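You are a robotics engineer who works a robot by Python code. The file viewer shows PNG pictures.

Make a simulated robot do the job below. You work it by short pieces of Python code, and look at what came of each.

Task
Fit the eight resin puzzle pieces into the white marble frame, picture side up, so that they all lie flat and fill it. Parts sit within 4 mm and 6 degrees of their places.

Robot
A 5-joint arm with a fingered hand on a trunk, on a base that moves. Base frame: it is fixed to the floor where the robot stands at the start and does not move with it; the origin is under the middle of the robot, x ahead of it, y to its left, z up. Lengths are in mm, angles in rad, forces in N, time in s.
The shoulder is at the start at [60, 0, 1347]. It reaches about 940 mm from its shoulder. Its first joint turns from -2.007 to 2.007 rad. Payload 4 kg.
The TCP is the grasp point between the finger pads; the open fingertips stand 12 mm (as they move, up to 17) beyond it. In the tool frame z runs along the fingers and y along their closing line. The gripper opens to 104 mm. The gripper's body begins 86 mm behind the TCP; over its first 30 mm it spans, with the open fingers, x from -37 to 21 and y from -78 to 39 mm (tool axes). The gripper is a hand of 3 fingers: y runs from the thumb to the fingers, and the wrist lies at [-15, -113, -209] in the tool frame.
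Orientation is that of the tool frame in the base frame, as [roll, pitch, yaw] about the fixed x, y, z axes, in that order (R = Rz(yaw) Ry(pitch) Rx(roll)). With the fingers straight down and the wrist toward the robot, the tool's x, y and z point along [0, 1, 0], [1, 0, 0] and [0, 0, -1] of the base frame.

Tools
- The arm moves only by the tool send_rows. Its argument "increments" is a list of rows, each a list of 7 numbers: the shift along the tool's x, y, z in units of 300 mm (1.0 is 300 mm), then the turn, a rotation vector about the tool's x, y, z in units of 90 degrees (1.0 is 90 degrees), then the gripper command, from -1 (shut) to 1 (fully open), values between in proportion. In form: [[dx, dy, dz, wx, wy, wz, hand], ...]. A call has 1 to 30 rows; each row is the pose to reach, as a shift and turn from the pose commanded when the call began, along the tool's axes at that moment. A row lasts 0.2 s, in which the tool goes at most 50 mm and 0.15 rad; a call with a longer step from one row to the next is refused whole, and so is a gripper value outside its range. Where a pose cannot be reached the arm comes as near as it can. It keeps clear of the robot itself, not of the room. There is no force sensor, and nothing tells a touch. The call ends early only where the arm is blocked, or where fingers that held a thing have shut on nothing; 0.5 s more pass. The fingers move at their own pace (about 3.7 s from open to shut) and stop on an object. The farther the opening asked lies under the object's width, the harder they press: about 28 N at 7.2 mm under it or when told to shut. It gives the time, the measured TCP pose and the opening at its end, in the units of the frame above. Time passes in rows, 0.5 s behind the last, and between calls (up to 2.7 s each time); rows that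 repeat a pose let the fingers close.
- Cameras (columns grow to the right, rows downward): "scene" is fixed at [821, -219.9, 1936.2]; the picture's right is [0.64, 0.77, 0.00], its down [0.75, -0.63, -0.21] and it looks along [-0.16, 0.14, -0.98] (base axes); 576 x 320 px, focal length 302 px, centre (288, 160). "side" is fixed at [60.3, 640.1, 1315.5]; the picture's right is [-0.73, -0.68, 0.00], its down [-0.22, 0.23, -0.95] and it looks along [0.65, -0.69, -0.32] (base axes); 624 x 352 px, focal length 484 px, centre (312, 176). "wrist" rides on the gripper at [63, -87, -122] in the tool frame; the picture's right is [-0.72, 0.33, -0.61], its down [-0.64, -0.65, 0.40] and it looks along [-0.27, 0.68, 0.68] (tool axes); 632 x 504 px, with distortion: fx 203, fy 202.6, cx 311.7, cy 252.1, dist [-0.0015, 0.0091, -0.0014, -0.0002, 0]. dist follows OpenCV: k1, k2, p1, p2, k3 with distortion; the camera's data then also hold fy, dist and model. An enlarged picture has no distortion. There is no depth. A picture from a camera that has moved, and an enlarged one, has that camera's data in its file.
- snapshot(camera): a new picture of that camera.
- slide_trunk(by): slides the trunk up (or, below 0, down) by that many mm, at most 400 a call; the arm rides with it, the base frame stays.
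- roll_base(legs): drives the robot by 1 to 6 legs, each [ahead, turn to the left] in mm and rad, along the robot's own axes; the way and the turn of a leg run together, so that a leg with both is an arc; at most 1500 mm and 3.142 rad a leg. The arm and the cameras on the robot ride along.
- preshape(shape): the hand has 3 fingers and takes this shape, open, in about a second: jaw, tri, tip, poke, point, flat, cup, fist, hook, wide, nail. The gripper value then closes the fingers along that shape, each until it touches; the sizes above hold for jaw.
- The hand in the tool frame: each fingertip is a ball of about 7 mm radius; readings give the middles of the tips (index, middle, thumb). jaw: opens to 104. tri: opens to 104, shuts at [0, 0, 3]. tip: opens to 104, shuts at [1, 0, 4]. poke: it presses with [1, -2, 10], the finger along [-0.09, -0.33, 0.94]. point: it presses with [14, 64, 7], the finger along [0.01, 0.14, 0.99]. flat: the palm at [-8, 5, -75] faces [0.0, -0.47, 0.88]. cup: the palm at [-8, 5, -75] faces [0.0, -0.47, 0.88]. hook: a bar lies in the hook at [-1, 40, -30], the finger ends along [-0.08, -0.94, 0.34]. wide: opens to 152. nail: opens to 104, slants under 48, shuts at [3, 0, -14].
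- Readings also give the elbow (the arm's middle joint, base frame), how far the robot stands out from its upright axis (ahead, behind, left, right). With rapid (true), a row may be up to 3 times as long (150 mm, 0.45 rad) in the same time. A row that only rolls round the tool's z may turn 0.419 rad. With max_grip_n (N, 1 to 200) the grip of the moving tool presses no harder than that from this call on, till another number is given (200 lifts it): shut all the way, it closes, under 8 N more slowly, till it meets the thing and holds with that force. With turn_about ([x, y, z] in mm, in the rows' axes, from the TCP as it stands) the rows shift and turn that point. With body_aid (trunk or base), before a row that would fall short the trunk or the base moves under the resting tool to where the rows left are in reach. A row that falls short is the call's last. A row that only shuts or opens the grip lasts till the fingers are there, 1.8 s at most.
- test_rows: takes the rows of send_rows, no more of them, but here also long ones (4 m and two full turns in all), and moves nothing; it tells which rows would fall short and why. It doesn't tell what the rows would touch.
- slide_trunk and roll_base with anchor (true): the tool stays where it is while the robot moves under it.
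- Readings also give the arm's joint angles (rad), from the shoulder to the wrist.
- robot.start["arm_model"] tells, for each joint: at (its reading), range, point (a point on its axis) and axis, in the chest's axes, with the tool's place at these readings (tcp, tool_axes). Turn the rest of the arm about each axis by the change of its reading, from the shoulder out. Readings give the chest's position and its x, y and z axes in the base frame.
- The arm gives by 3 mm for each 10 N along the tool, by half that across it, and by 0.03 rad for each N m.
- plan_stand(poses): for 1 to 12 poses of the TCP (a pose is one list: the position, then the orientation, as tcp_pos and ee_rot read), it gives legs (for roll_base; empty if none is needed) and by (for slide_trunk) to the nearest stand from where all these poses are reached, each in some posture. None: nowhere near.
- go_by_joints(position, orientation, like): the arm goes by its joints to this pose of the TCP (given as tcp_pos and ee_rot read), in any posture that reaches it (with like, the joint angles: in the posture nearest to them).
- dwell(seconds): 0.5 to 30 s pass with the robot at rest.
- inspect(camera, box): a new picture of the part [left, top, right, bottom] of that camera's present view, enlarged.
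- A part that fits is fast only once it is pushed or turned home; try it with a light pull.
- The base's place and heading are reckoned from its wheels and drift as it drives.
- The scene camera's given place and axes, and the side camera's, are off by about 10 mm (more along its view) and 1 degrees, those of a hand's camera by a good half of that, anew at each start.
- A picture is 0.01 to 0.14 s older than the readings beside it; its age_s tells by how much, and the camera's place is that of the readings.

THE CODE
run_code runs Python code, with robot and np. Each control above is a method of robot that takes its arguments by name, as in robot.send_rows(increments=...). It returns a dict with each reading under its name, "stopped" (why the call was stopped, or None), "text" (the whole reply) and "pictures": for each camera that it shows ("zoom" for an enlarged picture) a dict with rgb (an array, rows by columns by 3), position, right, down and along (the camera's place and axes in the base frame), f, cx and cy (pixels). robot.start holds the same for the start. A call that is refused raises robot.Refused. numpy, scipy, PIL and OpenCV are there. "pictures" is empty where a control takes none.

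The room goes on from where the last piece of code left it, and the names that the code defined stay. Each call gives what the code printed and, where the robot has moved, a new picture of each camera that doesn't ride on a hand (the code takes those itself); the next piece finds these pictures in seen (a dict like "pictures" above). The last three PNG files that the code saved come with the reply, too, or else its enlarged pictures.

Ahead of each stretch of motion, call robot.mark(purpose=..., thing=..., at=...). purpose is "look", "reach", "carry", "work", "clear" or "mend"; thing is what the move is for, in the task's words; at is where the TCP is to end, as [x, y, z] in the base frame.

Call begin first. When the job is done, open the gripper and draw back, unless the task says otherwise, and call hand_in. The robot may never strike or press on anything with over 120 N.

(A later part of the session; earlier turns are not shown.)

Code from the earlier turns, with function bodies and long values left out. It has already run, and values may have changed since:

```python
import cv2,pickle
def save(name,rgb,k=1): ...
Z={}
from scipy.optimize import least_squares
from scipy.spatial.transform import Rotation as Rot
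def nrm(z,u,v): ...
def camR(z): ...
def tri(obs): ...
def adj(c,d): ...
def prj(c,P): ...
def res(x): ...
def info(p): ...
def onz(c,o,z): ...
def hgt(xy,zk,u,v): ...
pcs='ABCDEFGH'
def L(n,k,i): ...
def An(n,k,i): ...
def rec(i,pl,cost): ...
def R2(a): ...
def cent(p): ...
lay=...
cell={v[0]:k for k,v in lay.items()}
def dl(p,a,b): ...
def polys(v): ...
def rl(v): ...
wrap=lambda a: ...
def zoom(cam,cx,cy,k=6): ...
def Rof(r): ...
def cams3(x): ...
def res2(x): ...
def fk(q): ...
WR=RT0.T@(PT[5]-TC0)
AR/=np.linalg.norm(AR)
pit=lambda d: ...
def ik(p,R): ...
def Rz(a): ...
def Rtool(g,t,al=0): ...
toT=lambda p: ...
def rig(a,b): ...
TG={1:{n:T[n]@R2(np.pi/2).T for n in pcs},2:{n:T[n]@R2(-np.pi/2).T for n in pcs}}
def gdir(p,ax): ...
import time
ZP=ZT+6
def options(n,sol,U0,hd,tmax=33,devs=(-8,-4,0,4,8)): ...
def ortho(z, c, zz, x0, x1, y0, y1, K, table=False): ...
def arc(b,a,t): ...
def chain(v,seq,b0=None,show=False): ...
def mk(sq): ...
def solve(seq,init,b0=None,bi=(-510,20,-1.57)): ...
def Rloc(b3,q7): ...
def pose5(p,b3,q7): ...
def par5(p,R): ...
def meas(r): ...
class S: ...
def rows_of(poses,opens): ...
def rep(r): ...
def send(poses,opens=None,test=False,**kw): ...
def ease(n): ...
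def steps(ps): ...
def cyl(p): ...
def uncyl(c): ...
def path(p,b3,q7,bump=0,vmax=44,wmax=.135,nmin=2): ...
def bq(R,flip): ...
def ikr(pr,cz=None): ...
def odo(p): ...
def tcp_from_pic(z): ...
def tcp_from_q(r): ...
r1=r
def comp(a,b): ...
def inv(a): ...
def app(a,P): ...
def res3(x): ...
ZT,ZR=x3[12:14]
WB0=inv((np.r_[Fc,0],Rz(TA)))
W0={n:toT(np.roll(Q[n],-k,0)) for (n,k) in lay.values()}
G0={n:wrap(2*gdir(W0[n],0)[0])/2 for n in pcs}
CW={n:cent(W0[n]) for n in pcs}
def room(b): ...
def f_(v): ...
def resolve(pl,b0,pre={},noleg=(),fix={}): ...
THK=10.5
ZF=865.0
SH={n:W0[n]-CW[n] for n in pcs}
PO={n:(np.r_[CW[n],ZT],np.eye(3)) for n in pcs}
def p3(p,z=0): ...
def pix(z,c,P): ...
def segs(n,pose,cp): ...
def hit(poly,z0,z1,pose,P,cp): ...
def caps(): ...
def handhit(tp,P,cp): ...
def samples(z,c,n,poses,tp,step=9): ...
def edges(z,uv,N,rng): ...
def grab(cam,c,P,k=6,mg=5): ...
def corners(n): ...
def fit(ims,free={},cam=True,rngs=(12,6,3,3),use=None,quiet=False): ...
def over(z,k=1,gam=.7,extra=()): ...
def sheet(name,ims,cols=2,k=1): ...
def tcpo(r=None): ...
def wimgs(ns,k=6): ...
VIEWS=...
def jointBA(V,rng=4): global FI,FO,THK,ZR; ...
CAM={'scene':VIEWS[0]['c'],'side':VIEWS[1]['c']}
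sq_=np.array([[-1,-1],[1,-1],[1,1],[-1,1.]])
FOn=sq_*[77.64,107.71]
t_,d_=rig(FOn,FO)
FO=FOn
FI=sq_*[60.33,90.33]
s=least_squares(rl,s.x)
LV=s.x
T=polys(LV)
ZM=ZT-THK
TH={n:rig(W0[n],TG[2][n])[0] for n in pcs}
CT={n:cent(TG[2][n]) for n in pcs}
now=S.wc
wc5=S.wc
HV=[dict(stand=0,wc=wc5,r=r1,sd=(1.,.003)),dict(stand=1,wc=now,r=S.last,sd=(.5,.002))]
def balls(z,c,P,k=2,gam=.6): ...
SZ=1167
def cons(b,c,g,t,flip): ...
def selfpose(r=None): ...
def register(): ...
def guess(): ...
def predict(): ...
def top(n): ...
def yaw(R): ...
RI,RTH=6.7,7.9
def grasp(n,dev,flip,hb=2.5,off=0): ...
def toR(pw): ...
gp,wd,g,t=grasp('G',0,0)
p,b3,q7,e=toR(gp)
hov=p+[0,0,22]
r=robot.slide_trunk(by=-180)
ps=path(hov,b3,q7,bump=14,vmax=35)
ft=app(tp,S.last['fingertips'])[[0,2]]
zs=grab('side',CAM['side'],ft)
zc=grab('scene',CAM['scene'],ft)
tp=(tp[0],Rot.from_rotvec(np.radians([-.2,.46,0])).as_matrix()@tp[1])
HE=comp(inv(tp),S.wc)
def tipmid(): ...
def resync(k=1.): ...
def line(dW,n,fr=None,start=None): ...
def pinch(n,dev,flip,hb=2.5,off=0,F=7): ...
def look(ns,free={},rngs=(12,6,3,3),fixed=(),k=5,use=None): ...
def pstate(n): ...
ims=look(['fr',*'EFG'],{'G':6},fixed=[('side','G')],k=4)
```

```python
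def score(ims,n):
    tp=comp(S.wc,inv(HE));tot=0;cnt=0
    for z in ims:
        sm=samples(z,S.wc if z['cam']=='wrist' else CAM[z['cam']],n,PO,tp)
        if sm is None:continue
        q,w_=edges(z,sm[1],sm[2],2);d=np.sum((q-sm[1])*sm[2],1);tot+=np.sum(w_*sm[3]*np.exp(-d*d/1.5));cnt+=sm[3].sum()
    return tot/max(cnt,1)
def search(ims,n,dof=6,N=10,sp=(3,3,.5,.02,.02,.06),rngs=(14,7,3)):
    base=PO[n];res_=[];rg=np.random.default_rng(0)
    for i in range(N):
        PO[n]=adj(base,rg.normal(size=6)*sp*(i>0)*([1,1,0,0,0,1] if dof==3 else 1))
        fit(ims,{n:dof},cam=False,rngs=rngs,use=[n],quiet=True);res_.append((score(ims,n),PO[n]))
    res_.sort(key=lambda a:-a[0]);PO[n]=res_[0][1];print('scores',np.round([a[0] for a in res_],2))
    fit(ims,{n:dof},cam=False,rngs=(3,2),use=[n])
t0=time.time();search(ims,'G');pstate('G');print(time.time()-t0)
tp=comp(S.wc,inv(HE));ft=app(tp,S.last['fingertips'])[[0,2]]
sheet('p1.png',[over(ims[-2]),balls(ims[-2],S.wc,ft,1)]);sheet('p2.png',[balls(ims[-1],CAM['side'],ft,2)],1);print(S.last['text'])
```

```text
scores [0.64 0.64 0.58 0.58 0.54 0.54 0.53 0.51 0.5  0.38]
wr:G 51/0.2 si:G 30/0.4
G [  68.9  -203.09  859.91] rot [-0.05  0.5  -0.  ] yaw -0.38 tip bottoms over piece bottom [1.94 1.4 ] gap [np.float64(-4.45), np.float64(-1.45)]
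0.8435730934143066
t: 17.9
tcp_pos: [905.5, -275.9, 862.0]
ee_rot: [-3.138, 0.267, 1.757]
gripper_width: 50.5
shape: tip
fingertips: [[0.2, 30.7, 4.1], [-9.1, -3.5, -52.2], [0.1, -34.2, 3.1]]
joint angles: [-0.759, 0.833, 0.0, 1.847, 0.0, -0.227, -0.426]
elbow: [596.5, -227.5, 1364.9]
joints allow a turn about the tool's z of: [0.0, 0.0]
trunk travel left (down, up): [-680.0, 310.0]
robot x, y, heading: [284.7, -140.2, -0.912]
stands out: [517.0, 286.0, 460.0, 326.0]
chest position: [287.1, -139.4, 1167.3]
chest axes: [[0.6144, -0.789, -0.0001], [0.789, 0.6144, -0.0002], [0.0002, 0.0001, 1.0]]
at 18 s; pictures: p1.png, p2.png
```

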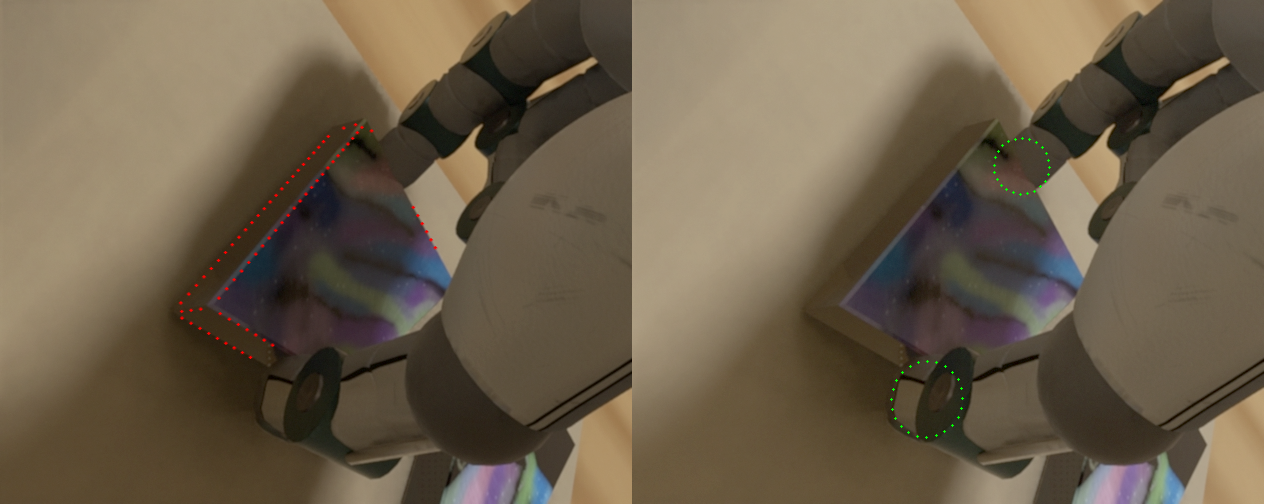

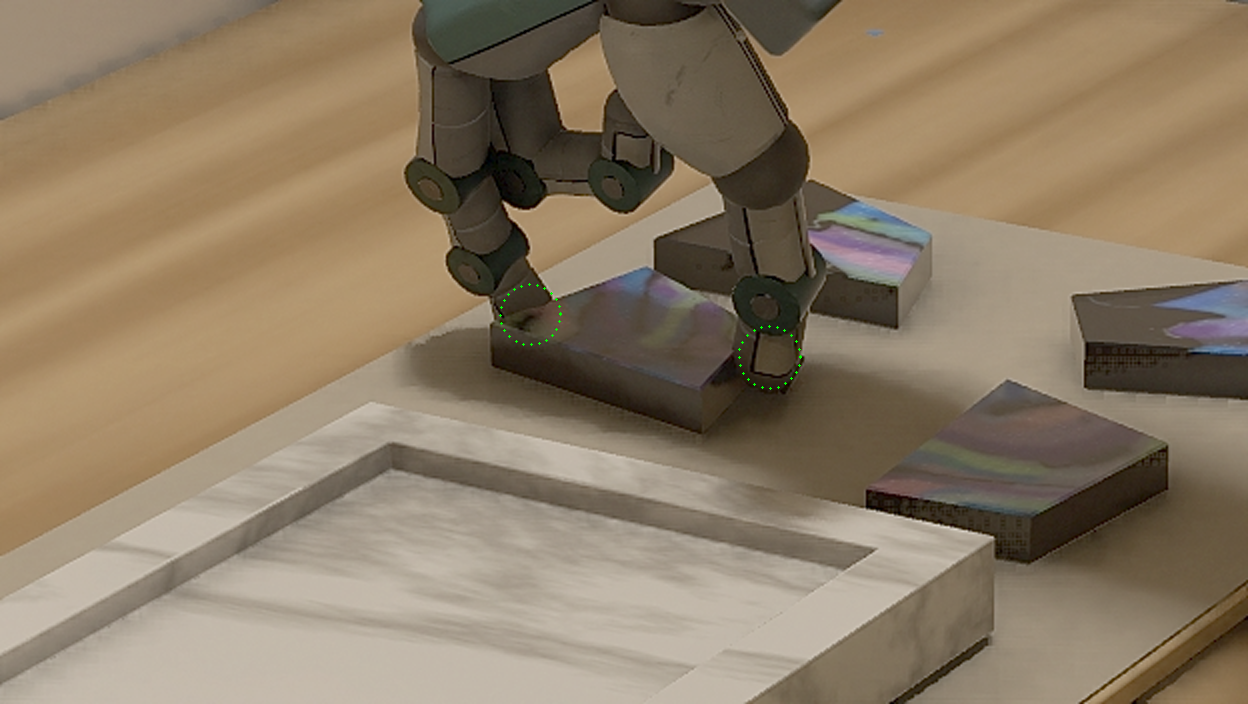

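```python
def ease(n,a=.3):
    u=np.arange(1,n+1)/n
    f=np.where(u<a,u*u/2/a,np.where(u>1-a,1-a-(1-u)**2/2/a,u-a/2));return f/(1-a)
def path(p,b3,q7,bump=0,vmax=44,wmax=.146,nmin=2,start=None,a=.3,lift=0):
    s0_=start or S.cmd;A=np.r_[cyl(s0_[0]),par5(*s0_)[:2]];B=np.r_[cyl(np.array(p,float)),b3,q7]
    for n in range(nmin,61):
        ps=[]
        for f,u in zip(ease(n,a),np.arange(1,n+1)/n):
            c=A+(B-A)*f;k=min(u*n/4,1);c[2]+=bump*np.sin(np.pi*u)**2*(u<1)+lift*(k*k*(3-2*k)-f);ps.append(pose5(uncyl(c[:3]),c[3],c[4]))
        q=[s0_]+ps
        if max(np.linalg.norm(x[0]-y[0]) for x,y in zip(q,q[1:]))<=vmax and max(Rot.from_matrix(x[1].T@y[1]).magnitude() for x,y in zip(q,q[1:]))<=wmax: return ps
    raise RuntimeError('too long')
def sdist(P,poly): return np.max([dl(P[:,:2],poly[i],poly[(i+1)%4]) for i in range(4)],0)
def clearance(ps,held=None,WB=None):
    o=[];f=np.array(S.last['fingertips'])
    for pr in ps:
        tp=comp(WB or S.WB,pr);P=app(tp,[f[0],f[2],HE[0],[-20,38,-28],[-16,8,-24]])-np.array([RI,RTH,22,11,10])[:,None]*[0,0,1]
        if held:P=np.r_[P,app(comp(tp,S.held),p3(np.r_[SH[held],(SH[held]+np.roll(SH[held],1,0))/2],-THK))]
        h=np.where(sdist(P,FO)<10,ZR,ZM)
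        for n in pcs:
            if n!=held:h=np.where(sdist(P,top(n)[:,:2])<10,np.maximum(h,top(n)[:,2].max()),h)
        o.append((P[:,2]-h).min())
    return np.round(o).astype(int)
def placepose(n,d,z,dyaw=0,WB=None):
    WB=WB or S.WB;tg=(np.r_[CT[n]+d,z+THK],Rz(TH[n]+dyaw));p,R=comp(inv(WB),comp(tg,inv(S.held)));b3,q7,e=par5(p,R)
    def f(v):
        q=comp(comp(WB,pose5(v[:3],v[3],v[4])),S.held);return np.r_[q[0]-tg[0],Rot.from_matrix(q[1]@tg[1].T).as_rotvec()*[30,30,120]]
    s=least_squares(f,np.r_[p,b3,q7],x_scale=[1,1,1,.01,.01]);print('place: tilt, yaw left over',np.degrees(s.fun[3:]/[30,30,120]),'q',ikr(pose5(s.x[:3],*s.x[3:]))[0])
    return s.x[:3],s.x[3],s.x[4]
p,b3,q7=placepose('G',np.array([1.,1.]),ZR+8)
ps=path(p,b3,q7,bump=32,lift=22,a=.18);print(len(ps),clearance(ps,'G'))
send(ps,test=True)
```

```text
place: tilt, yaw left over [ 0.15 -0.02 -0.01] q [-0.96  1.    0.    1.36  0.    1.48  2.72]
29 [ 4 12 19 22 22 23 24 25 27 30 32 35 38 40 36 37 23 20 19 15 14 10  9  8  8  8  8  8  8]
29 every row is in reach
fingertips at the last pose, as now bent (base frame): [[756.0, -173.0, 887.0], [791.0, -165.0, 943.0], [817.0, -148.0, 888.0]]
at 18 s; pictures: scene, side
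```

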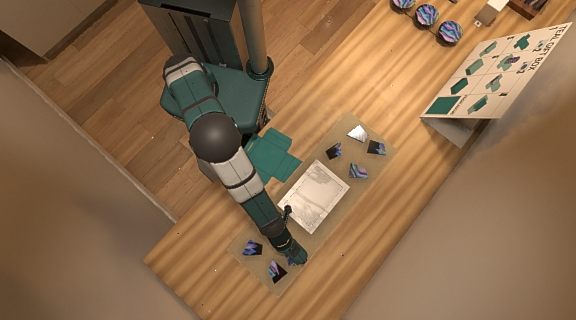

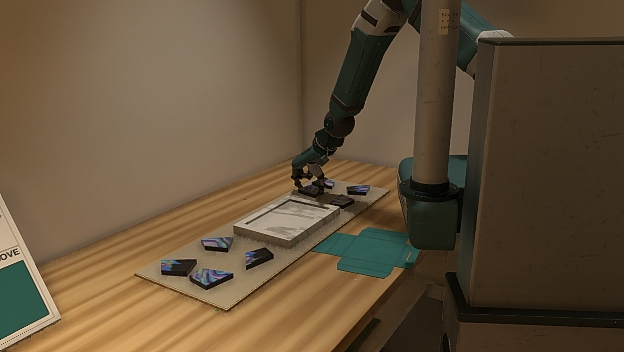

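```python
robot.mark(purpose='carry',thing='first resin puzzle piece',at=odo(p-[0,0,10]))
send(line([0,0,28],4))
def follow(n): predict();PO[n]=comp(comp(S.wc,inv(HE)),S.held)
def lookheld(n,ns,fixed=(),k=5,rngs=(14,7,3,3)):
    follow(n);h0=S.held;ims=wimgs(ns,k)
    fit(ims,rngs=rngs,use=[m for m in PO if m!=n],quiet=True);PO[n]=comp(comp(S.wc,inv(HE)),S.held)
    own=wimgs([n],6)+[grab(c,CAM[c],corners(n)) for c in fixed];search(own,n,N=6,sp=(1.5,1.5,1,.03,.03,.03),rngs=(10,5,3))
    fit(ims+own,{n:6},rngs=(3,2));register();pstate(n)
    print('slip in hand',S.held[0]-h0[0],np.degrees(Rot.from_matrix(S.held[1]@h0[1].T).as_rotvec()));return ims,own
ims,own=lookheld('G',['fr','E','F'],['side'],4)
sheet('p1.png',[over(z) for z in own])
```

```text
t 19.2 stopped None w 50.4 tips [[0.2, 30.7, 4.1], [-9.4, -3.5, -57.7], [0.1, -34.2, 3.1]] err [0.09 4.18 1.51] [-0.24 -0.06  0.22] base [284.7, -140.2, -0.912] chest z 1167.3
scores [0.72 0.65 0.64 0.64 0.59 0.54]
wr:G 77/0.1 si:G 34/0.3
wr:G 86/0.1 wr:fr 255/0.3 wr:E 218/0.3 wr:F 138/0.6 si:E 40/0.3 si:F 27/0.6 si:G 34/0.3 si:H 25/0.5 si:fr 100/0.1
base [-517.45   38.46    0.22] -61.97 tilt diff [-0.15 -0.3   0.  ]
G [  70.97 -202.66  889.42] rot [-0.06  0.45  0.  ] yaw -0.23 tip bottoms over piece bottom [2.45 1.37] gap [np.float64(-5.05), np.float64(-0.51)]
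slip in hand [0.85 0.81 0.04] [ 0.42  0.16 -0.25]
at 19 s; pictures: scene, side, p1.png
```

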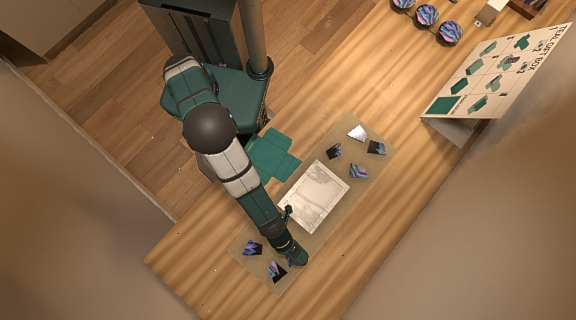

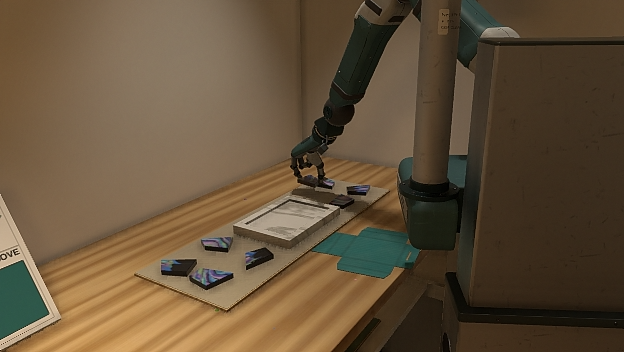

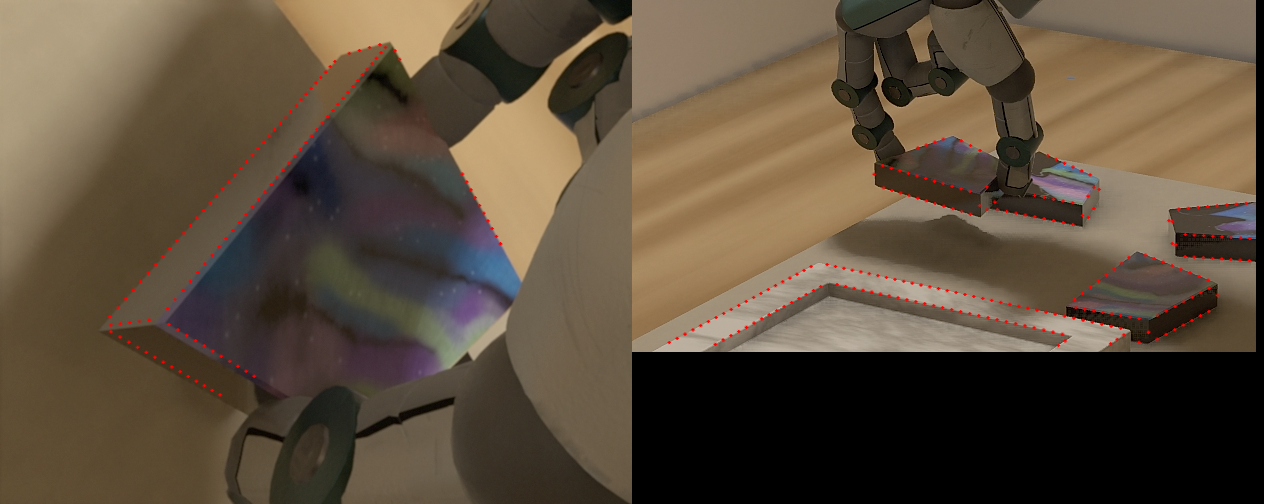

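```python
p,b3,q7=placepose('G',np.array([1.,1.]),ZR+8)
ps=path(p,b3,q7,a=.2)
def arch(ps,h):
    n=len(ps);return [(a+[0,0,h*np.sin(np.pi*(i+1)/n)*(i<n-1)],B) for i,(a,B) in enumerate(ps)]
ps=arch(ps,42);print(len(ps),clearance(ps,'G'))
send(ps)
ims,own=lookheld('G',['fr','E','F'],['side','scene'],4,rngs=(25,12,6,3))
def perr(n,d=(0,0)):
    P=top(n);print(n,'off target',PO[n][0][:2]-CT[n]-d,'yaw',np.degrees(wrap(yaw(PO[n][1])-TH[n])).round(2),'bottom over floor',P[:,2]-THK-ZF)
perr('G')
sheet('p1.png',[over(z) for z in own+ims],3,.66)
```

```text
place: tilt, yaw left over [-0.07  0.01  0.  ] q [-0.97  1.    0.    1.34  0.    1.5   2.72]
30 [32 35 38 39 41 41 42 43 44 45 46 48 50 52 53 49 35 36 33 32 30 25 24 23 22 20 18 16 12  8]
t 25.4 stopped None w 50.4 tips [[0.2, 30.7, 4.1], [-9.4, -3.5, -57.7], [0.1, -34.2, 3.1]] err [ 1.68  3.29 -1.15] [0.09 0.19 0.09] base [284.7, -140.2, -0.912] chest z 1167.3
scores [0.66 0.66 0.61 0.59 0.46 0.42]
wr:G 81/0.2 si:G 37/0.8 sc:G 2/1.0
wr:E 124/0.8 wr:G 157/0.2 wr:fr 574/0.3 wr:C 111/0.3 wr:D 12/1.0 wr:F 132/0.2 si:E 41/0.3 si:F 38/0.5 si:G 37/0.8 si:H 3/0.2 si:fr 115/0.2 sc:E 32/0.7 sc:G 2/1.0 sc:fr 46/0.1
base [-514.11   38.89    0.42] -62.03 tilt diff [ 0.19 -0.5  -0.  ]
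G [-25.94 -68.64 890.54] rot [-0.07  0.03 -0.  ] yaw -168.37 tip bottoms over piece bottom [1.52 1.23] gap [np.float64(-3.95), np.float64(-1.38)]
slip in hand [ 0.4  -0.99 -0.7 ] [-0.77  0.13 -0.19]
G off target [ 5.91 -0.41] yaw 0.33 bottom over floor [14.81 14.87 14.84 14.8 ]
at 25 s; pictures: scene, side, p1.png
```

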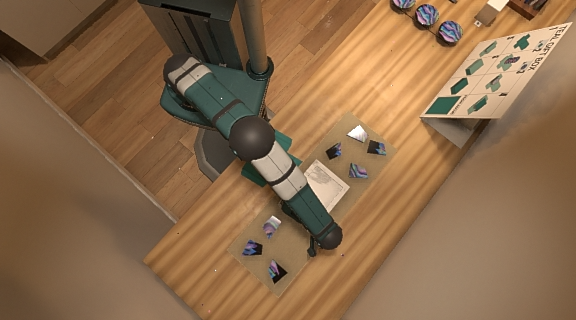

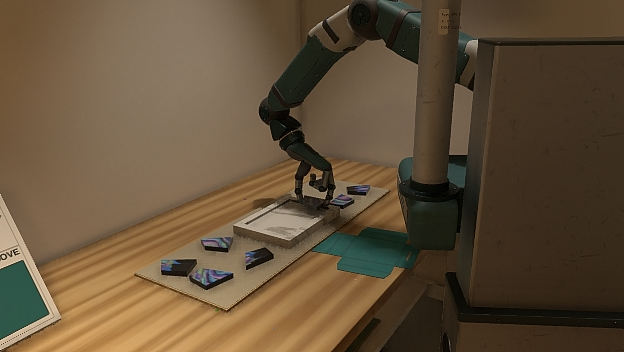

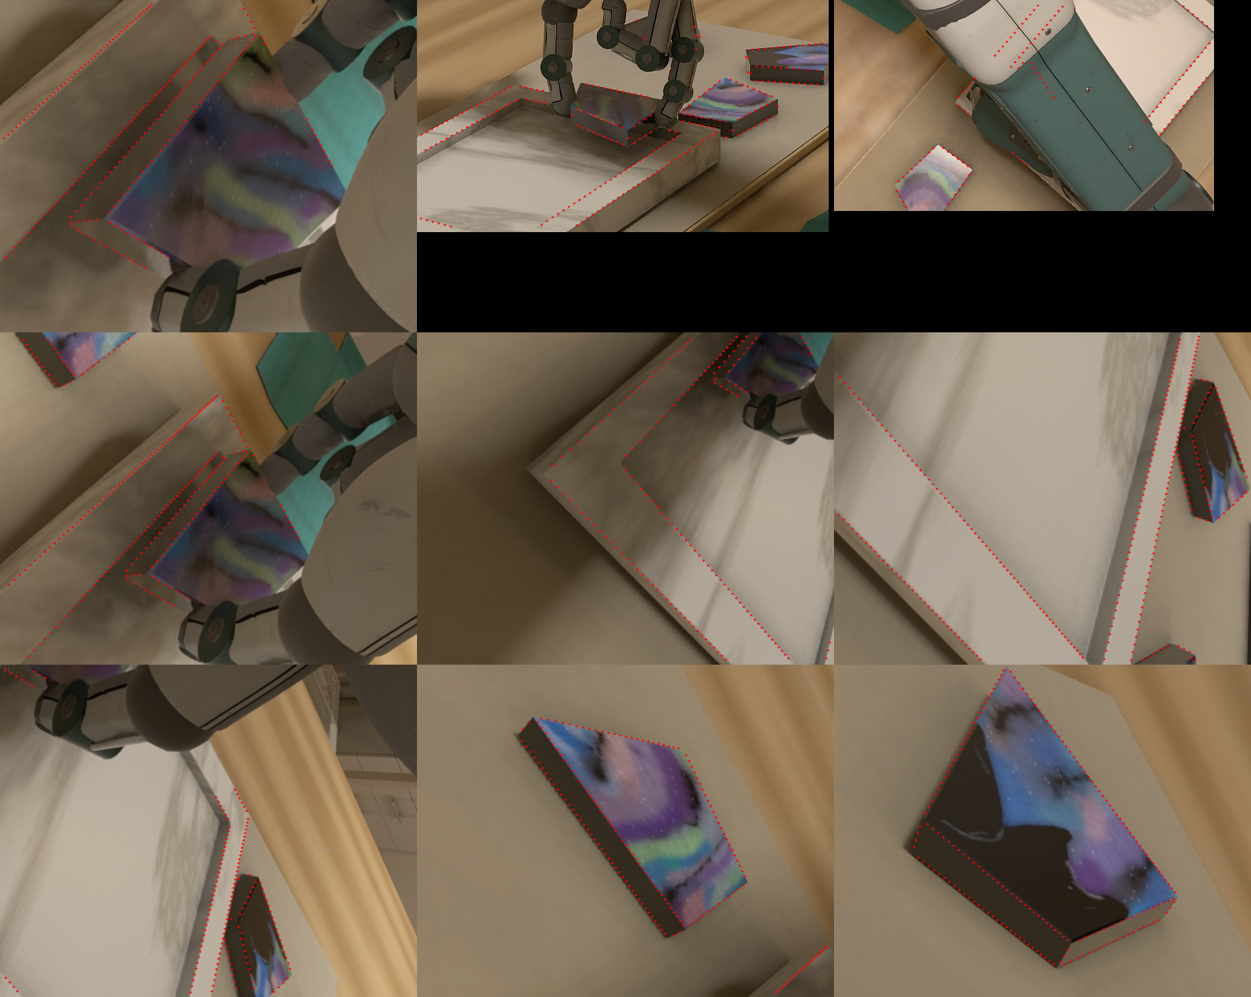

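```python
HV.append(dict(stand=1,wc=S.wc,r=S.last,sd=(.4,.002)))
def crop(z,x0,y0,w_=210,h_=170,k=3,gam=.55): return over(z,k,gam)[y0*k:(y0+h_)*k,x0*k:(x0+w_)*k]
sheet('p1.png',[crop(own[0],90,230),crop(own[0],270,30),crop(ims[-1],310,290),crop(ims[-2],310,250)])
sheet('p2.png',[over(own[1],2)],1)
```

```text
at 25 s; pictures: p1.png, p2.png
```

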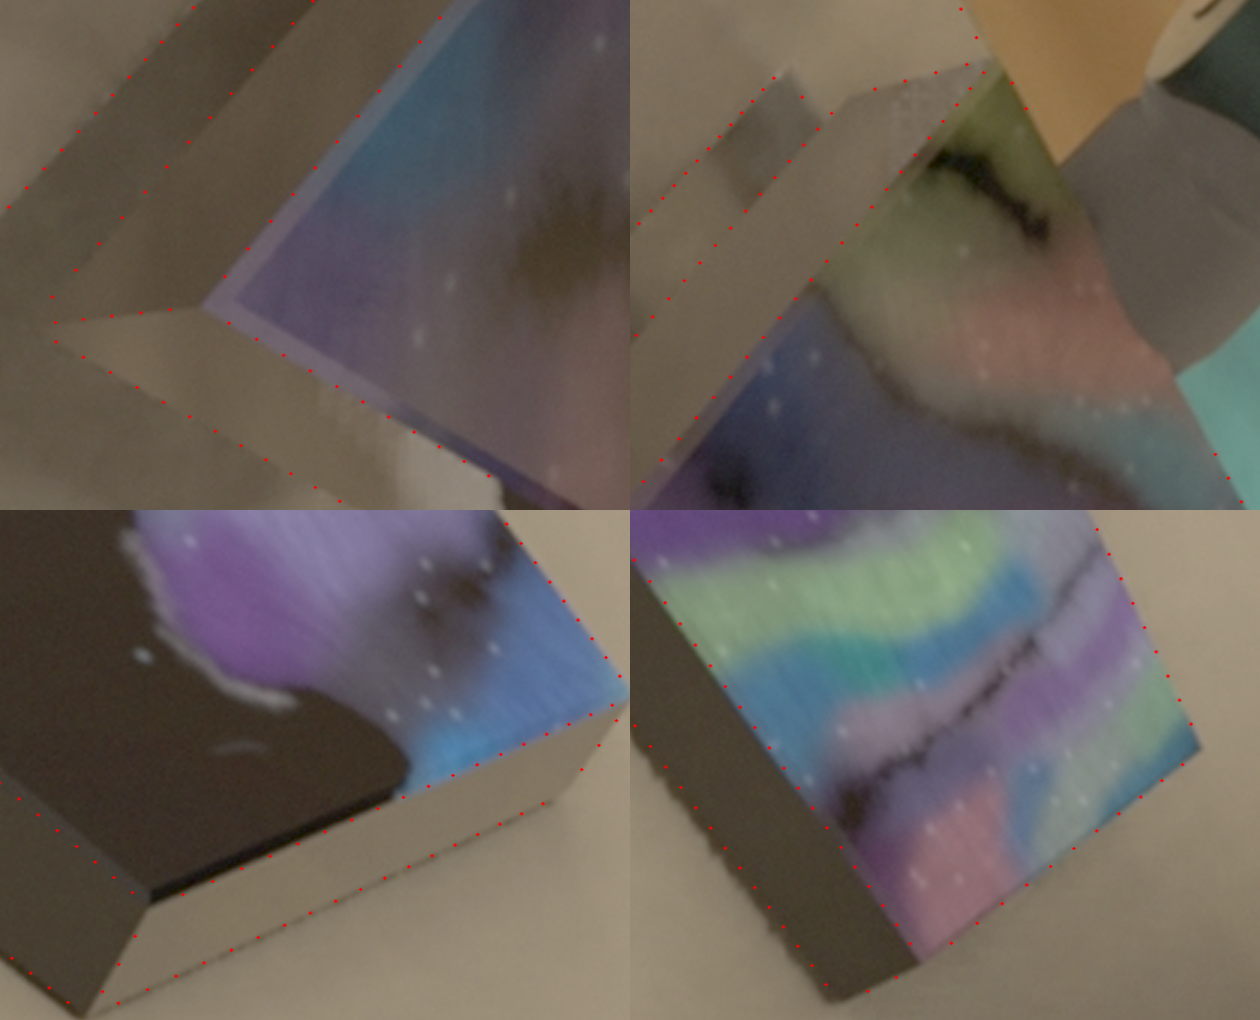

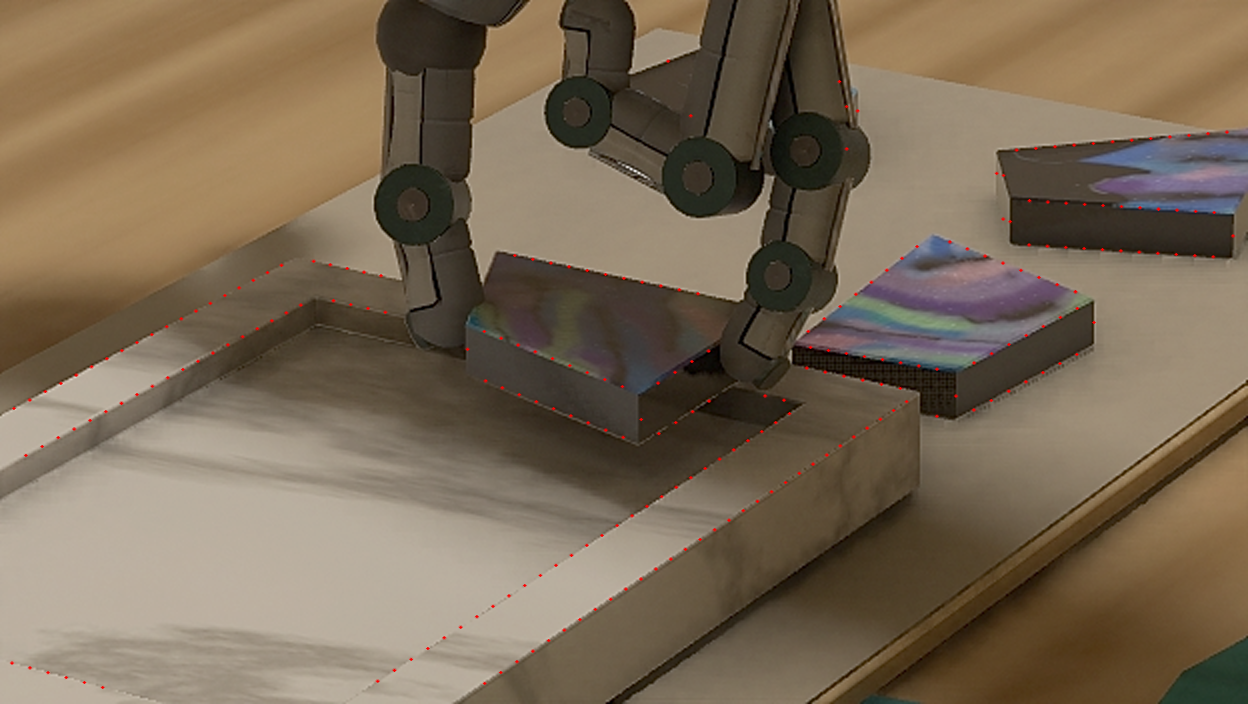

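```python
BV=.5
def segs(n,pose,cp):
    cl=app(inv(pose),cp);out=[]
    if n=='fr':
        for P in(FI,FO):
            t=p3(P);out+=[(t[i],t[(i+1)%4],1.) for i in range(4)]
        return out
    t=p3(SH[n]);b=p3(SH[n],-THK);ds=[dl(cl[:2],SH[n][i],SH[n][(i+1)%4]) for i in range(4)];vis=[d>0 for d in ds]
    for i in range(4):
        j=(i+1)%4;o=0
        if -ds[i]>cl[2]:e=(t[j]-t[i])/np.linalg.norm(t[j]-t[i]);o=BV*np.array([-e[1],e[0],1])
        out.append((t[i]+o,t[j]+o,1.))
        if vis[i]:out.append((b[i],b[j],.4))
        if vis[i] or vis[i-1]:out.append((t[i],b[i],1.))
    return out
def jointBA(V,rng=4):
    global FI,FO,THK,ZR
    obj=list(pcs)+['fr'];X0=np.array([W0[n] for n in pcs]+[FI,FO]);M=[];P0={n:(np.r_[CW[n],ZT],np.eye(3)) for n in pcs};P0['fr']=PO['fr']
    for vi,v in enumerate(V):
        po={**P0,**v.get('moved',{})}
        for z in v['ims']:
            for oi,n in enumerate(obj):
                if n in v.get('moved',{}):continue
                sm=samples(z,v['c'],n,po,v['tp'])
                if sm is None:continue
                q,w_=edges(z,sm[1],sm[2],rng if vi>1 else 2);sg=segs(n,po[n],v['c'][0])
                for k in set(sm[4]):
                    m=sm[4]==k;a,b,_=sg[k];o=oi if n!='fr' else 8+k//4;poly=SH[n] if n!='fr' else X0[o]
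                    ia,ib=[np.linalg.norm(poly-e[:2],axis=1).argmin() for e in(a,b)];of=a-np.r_[poly[ia],0] if a[2]>0 else np.zeros(3)
                    f=(sm[0][m]-a)@(b-a)/((b-a)@(b-a));qn=(q[m]-[z['cx'],z['cy']])/z['f']
                    for j in range(m.sum()):M.append([vi,o*4+ia,o*4+ib,f[j],max(0,-sm[0][m][j,2]/THK),*qn[j],*sm[2][m][j],(w_*sm[3])[m][j]*z['f']/(1.3 if vi>1 else .6),*of])
    M=np.array(M);vi,ia,ib=M[:,:3].astype(int).T;fr=ia>=32
    def un(x):
        fp=adj(PO['fr'],np.r_[x[64:66],x[71],0,0,x[66]*.01]);fi,fo=FI+sq_*x[67],FO+sq_*x[68:70]
        return np.r_[X0[:8].reshape(-1,2)+x[:64].reshape(-1,2),app(fp,p3(fi))[:,:2],app(fp,p3(fo))[:,:2]],[adj(v['c'],x[75+6*i:81+6*i]*[1,1,1,.001,.001,.001]) for i,v in enumerate(V)],fp,fi,fo
    def rs(x):
        X,cs=un(x)[:2];P=np.c_[X[ia]*(1-M[:,3:4])+X[ib]*M[:,3:4],np.where(fr,ZR+x[71],ZT-M[:,4]*(THK+x[70]))]+M[:,10:13];r_=np.zeros(len(M))
        for i,c in enumerate(cs):
            m=vi==i;u=prj(c,P[m])
            r_[m]=np.sum((u-M[m,5:7])*M[m,7:9],1)*M[m,9]
        return np.r_[r_,x[:70]/.3,x[72:75],x[75:87]/5]
    s=least_squares(rs,np.zeros(75+6*len(V)),loss='cauchy',f_scale=.7,max_nfev=25);X,cs,PO['fr'],FI,FO=un(s.x);X=X.reshape(-1,4,2)
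    print('max corner change',abs(s.x[:64]).max().round(2),s.x[64:72],s.x[75:],[float(np.median(abs(s.fun[:len(M)][(vi==i)&(M[:,9]>300)])).round(2)) for i in range(len(V))])
    for i,n in enumerate(pcs):W0[n]=X[i];SH[n]=X[i]-CW[n]
    THK+=s.x[70];ZR+=s.x[71]
    for v,c in zip(V,cs):v['c']=c
VIEWS.append(dict(c=wc5,ims=[Z['w5']],tp=None));VIEWS.append(dict(c=S.wc,ims=ims+[own[0]]+wimgs('ABCD',5),tp=comp(S.wc,inv(HE)),moved={'G':PO['G']}))
for rg in(4,3,3):jointBA(VIEWS,rg)
CAM={'scene':VIEWS[0]['c'],'side':VIEWS[1]['c']};S.wc=VIEWS[-1]['c'];HV[-1]['wc']=S.wc;HV[0]['wc']=VIEWS[3]['c'];HV[1]['wc']=VIEWS[2]['c']
FH,FW=2*FI[2];s=least_squares(rl,LV);print(THK,ZR,FI[2],FO[2],PO['fr'][0],s.x[24:],s.fun.std())
fit(own[:2]+ims,{'G':6},rngs=(6,3,2));register();pstate('G');perr('G')
sheet('p2.png',[over(own[1],2)],1)
```

```text
max corner change 0.15 [-0.15  0.14 -0.02  0.   -0.01  0.    0.1   0.2 ] [ 0.05  1.75  0.67 -1.58  0.09 -0.03 -0.11  0.04  0.02 -0.03 -0.14  0.01  0.12  0.47 -0.03 -0.31  1.05 -0.24  0.14  0.18 -0.67 -0.48 -0.7  -0.33 -0.14  0.22
  0.33 -0.45 -0.86  0.59] [0.25, 0.2, 0.17, 0.1, 0.19]
max corner change 0.05 [-0.01  0.02 -0.    0.    0.01  0.    0.03  0.01] [-0.42  0.37  0.14 -0.34 -0.38  0.   -0.07  0.05  0.03  0.02 -0.02  0.02 -0.09  0.07 -0.   -0.11 -0.19 -0.02  0.01  0.07  0.03 -0.02  0.05 -0.06 -0.    0.02
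  0.04 -0.06 -0.08  0.03] [0.26, 0.2, 0.16, 0.11, 0.19]
max corner change 0.04 [-0.    0.01 -0.    0.01  0.01  0.01  0.01  0.  ] [ 0.05  0.19  0.13 -0.18  0.07 -0.02 -0.03  0.05  0.   -0.01 -0.02 -0.01 -0.04  0.03  0.01 -0.06 -0.1  -0.01  0.03  0.06 -0.06 -0.08 -0.04 -0.05  0.01 -0.
  0.01 -0.01 -0.01  0.01] [0.25, 0.2, 0.16, 0.11, 0.19]
10.841410437878434 871.4248598867902 [60.34 90.34] [ 77.64 107.72] [ -0.03   0.33 871.42] [0.86 0.68] 0.06577511644035283
wr:G 148/0.2 wr:fr 591/0.3 si:E 41/0.1 si:F 38/0.2 si:G 37/0.4 si:H 4/0.2 si:fr 115/0.2 wr:E 126/0.2 wr:C 112/0.2 wr:D 10/0.7 wr:F 135/0.2
base [-514.26   38.68    0.66] -61.99 tilt diff [ 0.16 -0.59 -0.  ]
G [-26.15 -68.47 890.53] rot [-0.21 -0.02  0.  ] yaw -168.31 tip bottoms over piece bottom [1.88 1.66] gap [np.float64(-4.11), np.float64(-1.25)]
G off target [ 5.7  -0.24] yaw 0.39 bottom over floor [14.56 14.75 14.78 14.63]
at 25 s; pictures: p2.png
```

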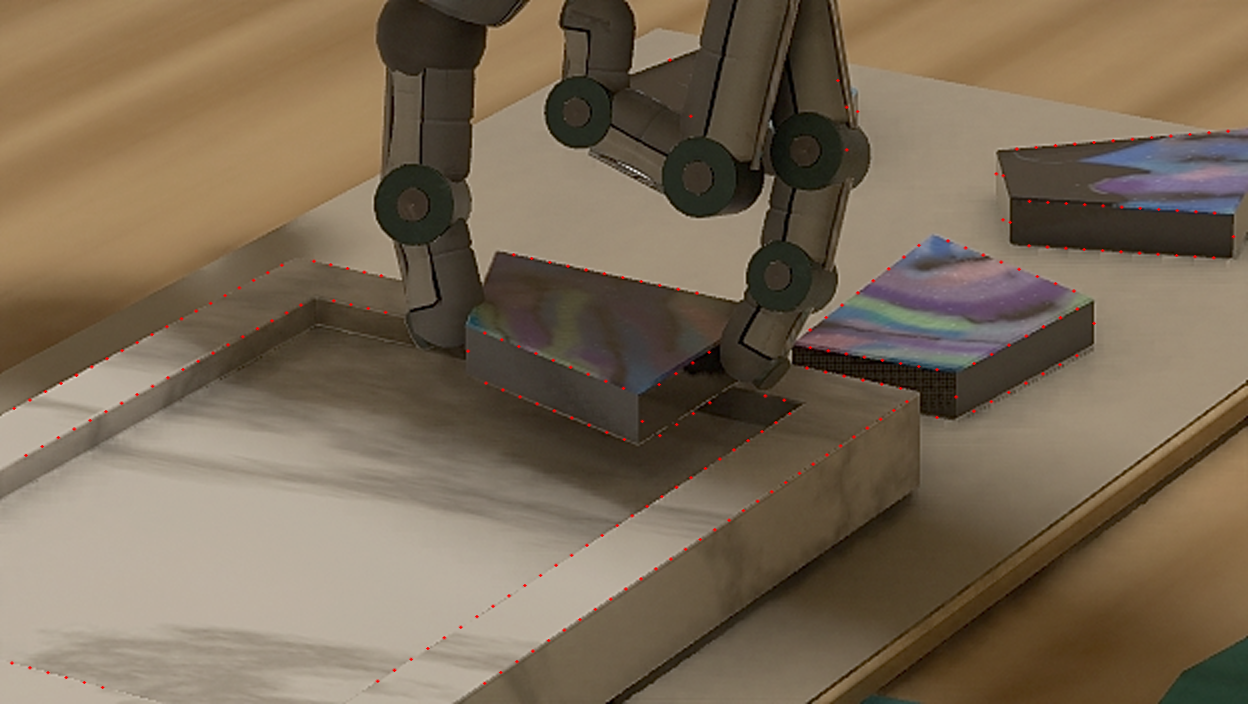

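```python
LV=s.x;T=polys(LV);ZM=ZT-THK
def targets():
    for n in pcs:
        TG[2][n]=app(PO['fr'],p3(T[n]@R2(-np.pi/2).T))[:,:2];TH[n],CT[n]=rig(SH[n],TG[2][n])
targets();DONE=[]
def gaps(n,pose=None):
    P=app(comp(inv(PO['fr']),pose or PO[n]),p3(SH[n],-THK))[:,:2];c,w_=cell[n];o={}
    if w_==0:o['near']=P[:2,0]+FI[2,0]
    else:o['far']=FI[2,0]-P[2:,0]
    if c==0:o['left']=FI[2,1]-P[[0,3],1]
    if c==3:o['right']=P[[1,2],1]+FI[2,1]
    for e,k in enumerate([(c,w_-1),(c+1,w_),(c,w_+1),(c-1,w_)]):
        if k in lay and lay[k][0] in DONE:
            m=lay[k][0];Q_=app(comp(inv(PO['fr']),PO[m]),p3(SH[m]))[:,:2];o[m]=dl(P[[e,(e+1)%4]],Q_[(e+2)%4],Q_[(e+3)%4])
    return o
def perr(n):
    P=top(n);print(n,'off target',PO[n][0][:2]-CT[n],'yaw',np.degrees(wrap(yaw(PO[n][1])-TH[n])).round(2),'bottom over floor',P[:,2]-THK-ZF,'gaps',{k:v.round(2).tolist() for k,v in gaps(n).items()})
def servo(n,way,wy=150):
    """way: list of (offset from the nominal place, height of the piece's bottom, share of the turn); relative to the measured state"""
    cur=comp(S.WB,S.cmd);b3,q7,e0=par5(*S.cmd);cur=comp(S.WB,pose5(S.cmd[0],b3,q7));H=comp(inv(cur),PO[n]);ps=[];v=np.r_[S.cmd[0],b3,q7]
    for d,z,k in way:
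        Rt=Rot.from_rotvec(k*Rot.from_matrix(Rz(TH[n]+S.dyaw)@PO[n][1].T).as_rotvec()).as_matrix()@PO[n][1];pt=np.r_[CT[n]+d,z+THK]
        def f(v):
            q=comp(comp(S.WB,pose5(v[:3],v[3],v[4])),H);return np.r_[q[0]-pt,Rot.from_matrix(q[1]@Rt.T).as_rotvec()*[40,40,wy]]
        s=least_squares(f,v,x_scale=[1,1,1,.01,.01]);v=s.x;ps.append(pose5(v[:3],v[3],v[4]))
    print('left over',np.degrees(s.fun[3:]/[40,40,wy]));return ps
S.dyaw=0
def lower(n,dfin,dmid,zfin,zobs):
    d0=PO[n][0][:2]-CT[n];z0=PO[n][0][2]-THK;dfin,dmid=np.array(dfin),np.array(dmid)
    return servo(n,[(d0*.55+dmid*.45,z0*.75+.25*zobs,.5),(d0*.1+dmid*.9,z0*.45+.55*zobs,.9),(dmid,zobs+1.5,1),(dmid,(zobs+zfin)/2+.3,1),((dmid+dfin)/2,zfin,1),(dfin,zfin,1)])
send(lower('G',(-.5,-.5),(.4,.4),ZR-2,ZR))
ims,own=lookheld('G',['fr','E','F'],['side'],4);perr('G')
sheet('p1.png',[over(z) for z in own])
```

```text
left over [-0.52  0.06  0.04]
t 26.7 stopped None w 50.2 tips [[0.2, 30.7, 4.1], [-9.4, -3.5, -57.7], [0.1, -34.2, 3.1]] err [-0.54  5.53  0.91] [-0.42  0.1   0.12] base [284.7, -140.2, -0.912] chest z 1167.4
scores [0.71 0.71 0.67 0.51 0.47 0.46]
wr:G 94/0.4 si:G 38/0.2
wr:E 135/0.3 wr:G 182/0.3 wr:fr 579/0.4 wr:C 104/0.2 wr:F 145/0.3 si:E 38/0.6 si:F 40/1.4 si:G 38/0.2 si:H 2/1.3 si:fr 125/0.8
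base [-514.09   37.64    0.12] -61.9 tilt diff [-0.05 -0.41  0.  ]
G [-31.21 -66.87 881.81] rot [-0.51  0.51 -0.  ] yaw -168.91 tip bottoms over piece bottom [1.57 1.09] gap [np.float64(-3.78), np.float64(-1.52)]
slip in hand [ 0.02 -0.33 -0.45] [ 0.31 -0.33  0.23]
G off target [0.78 1.24] yaw -0.13 bottom over floor [5.95 6.41 5.81 5.63] gaps {'near': [1.27, 1.43], 'right': [1.96, 1.65]}
at 27 s; pictures: scene, side, p1.png
```

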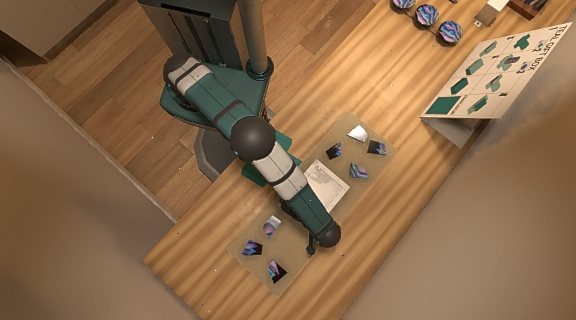

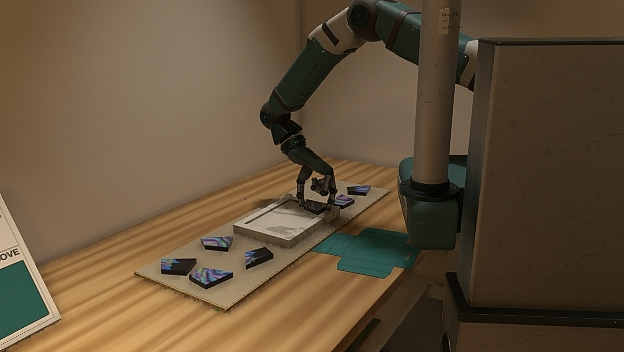

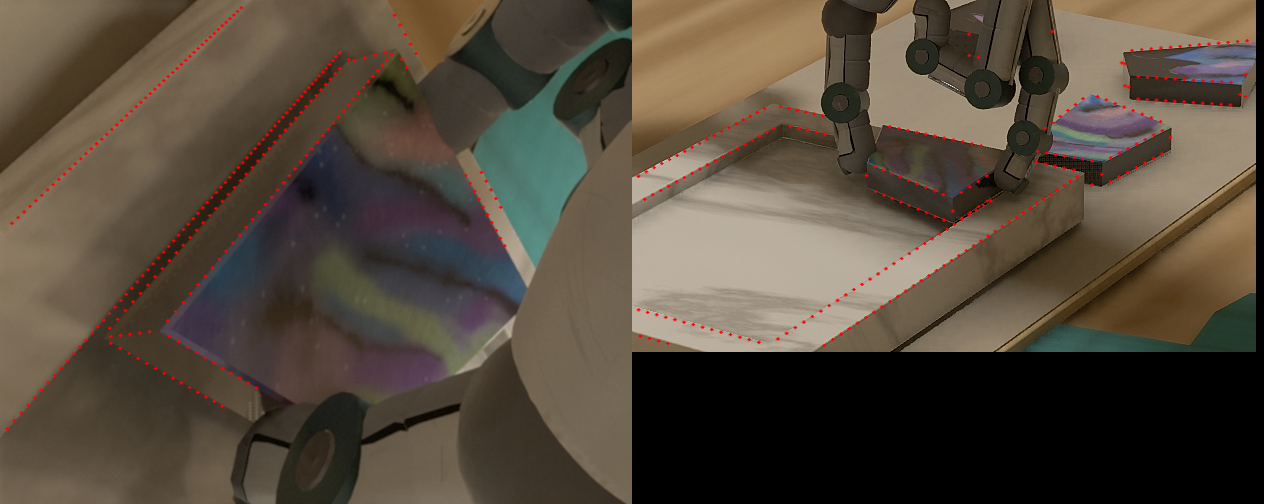

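```python
prev=None
for r_,c_ in S.log:
    q=np.array(r_['joint angles']);qc=ikr(c_,1346.6 if r_['chest position'][2]>1300 else 1167.3)[0]
    print(r_['t'],((q-qc)*1000)[[0,1,3,5,6]].round(1),r_['chest position'][2],None if prev is None else ((qc-prev)*1000)[[0,1,3,5,6]].round());prev=qc
def camfix(z,skip=()):
    c=CAM[z['cam']]
    for rg in(4,2):
        M=[]
        for n in PO:
            if n in skip:continue
            sm=samples(z,c,n,PO,comp(S.wc,inv(HE)))
            if sm is None:continue
            q,w_=edges(z,sm[1],sm[2],rg);M.append(np.c_[sm[2],np.sum((q-sm[1])*sm[2],1),w_*sm[3]])
        if not M:return
        M=np.vstack(M);d=least_squares(lambda d:np.r_[(M[:,:2]@d-M[:,2])*M[:,3],d*.5],[0.,0.],loss='cauchy',f_scale=.5).x
        z['cx']+=d[0];z['cy']+=d[1];z['fix']=z.get('fix',0)+d
    return z['fix']
print(camfix(own[1],'G'))
for cam,n in[('side','A'),('scene','A'),('scene','H')]:print(cam,n,camfix(grab(cam,CAM[cam],corners(n))))
fit(own+ims,{'G':6},rngs=(4,3,2));register();pstate('G');perr('G')
save('p1.png',255*(own[1]['rgb'][100:260,200:480]/255.)**.6,4.4)
```

```text
0.9 [-1.9 -3.9  2.9  0.1  1.3] 1346.6 None
7.2 [-3.2 -1.5 -1.   2.5  1.9] 1346.6 [-2120.  -529.  -291.  1300.  -321.]
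10.3 [-1.2 -3.5 -1.   2.5  1.9] 1346.7 [0. 0. 0. 0. 0.]
13.1 [-3.2 -5.5  0.2  4.3  1.9] 1167.3 [ 0.  2. -0. -2.  0.]
14.9 [-3.3 -5.1  2.6  3.6 -0.4] 1167.3 [ 190.  265. -391.  101. -146.]
17.9 [ 0.6  1.   1.2 -0.6 -3.4] 1167.3 [  0.  54. -14. -40.   1.]
19.2 [ 0.7 -0.8 -3.5  2.9 -3.3] 1167.3 [ -0. -68.  20.  48.  -0.]
25.4 [ 2.2  0.3 -1.2 -1.3 -2.6] 1167.3 [-206.  241. -522. 1676. 3144.]
26.7 [ -3.1   3.4 -10.2  11.9   2.9] 1167.4 [  1.   6.  25. -30.   8.]
[ 0.32 -0.49]
side A [-1.47 -3.88]
scene A [ 1.03 -0.11]
scene H [-0.81 -0.55]
wr:G 182/0.3 wr:fr 584/0.4 si:E 37/1.1 si:F 39/1.8 si:G 38/0.2 si:H 2/1.0 si:fr 127/0.6 wr:E 135/0.3 wr:C 104/0.2 wr:F 145/0.3
base [-514.09   37.63    0.12] -61.9 tilt diff [-0.05 -0.41 -0.  ]
G [-31.35 -66.77 881.66] rot [-0.51  0.6  -0.  ] yaw -168.89 tip bottoms over piece bottom [1.69 1.29] gap [np.float64(-3.92), np.float64(-1.42)]
G off target [0.64 1.34] yaw -0.1 bottom over floor [5.83 6.29 5.6  5.44] gaps {'near': [1.1, 1.28], 'right': [2.04, 1.76]}
at 27 s; pictures: p1.png
```

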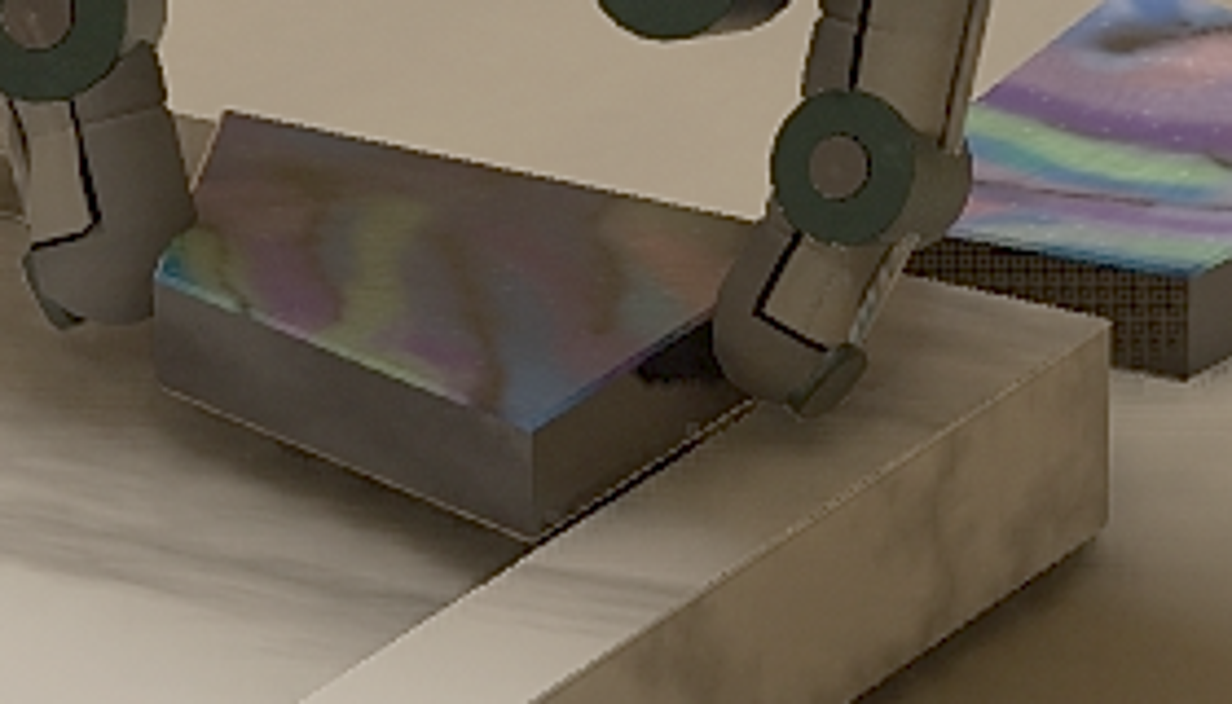

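```python
def common(ims,skip=(),apply=False):
    base=dict(PO);v=np.zeros(6);c0=np.array([0,0,ZM])
    def mv(v):
        R=Rot.from_rotvec(v[3:]*.001).as_matrix();return (c0-R@c0+v[:3],R)
    for rg in(7,4,2):
        po={n:(comp(mv(v),base[n]) if n not in skip else base[n]) for n in base};M=[]
        for z in ims:
            for n in po:
                if n in skip:continue
                sm=samples(z,CAM[z['cam']],n,po,comp(S.wc,inv(HE)))
                if sm is None:continue
                q,w_=edges(z,sm[1],sm[2],rg);M.append((z,app(base[n],sm[0]),q,sm[2],w_*sm[3]))
        s=least_squares(lambda v:np.concatenate([np.sum((pix(z,CAM[z['cam']],app(mv(v),P))-q)*N,1)*w_ for z,P,q,N,w_ in M]+[v*.1]),v,loss='cauchy',f_scale=rg/4);v=s.x
    print('board shift mm, turn mrad',v,np.median(abs(s.fun)).round(2));return v
def fixedimgs(cams=('scene','side')): return [grab(c,CAM[c],corners(n)) for c in cams for n in 'ADEH']
fi_=fixedimgs();common(fi_,'G')
sheet('p1.png',[over(z) for z in fi_[4:]+[fi_[0],fi_[3]]])
```

```text
board shift mm, turn mrad [ 0.02 -0.01  0.55  3.48 -4.73 -2.1 ] 0.15
at 27 s; pictures: p1.png
```

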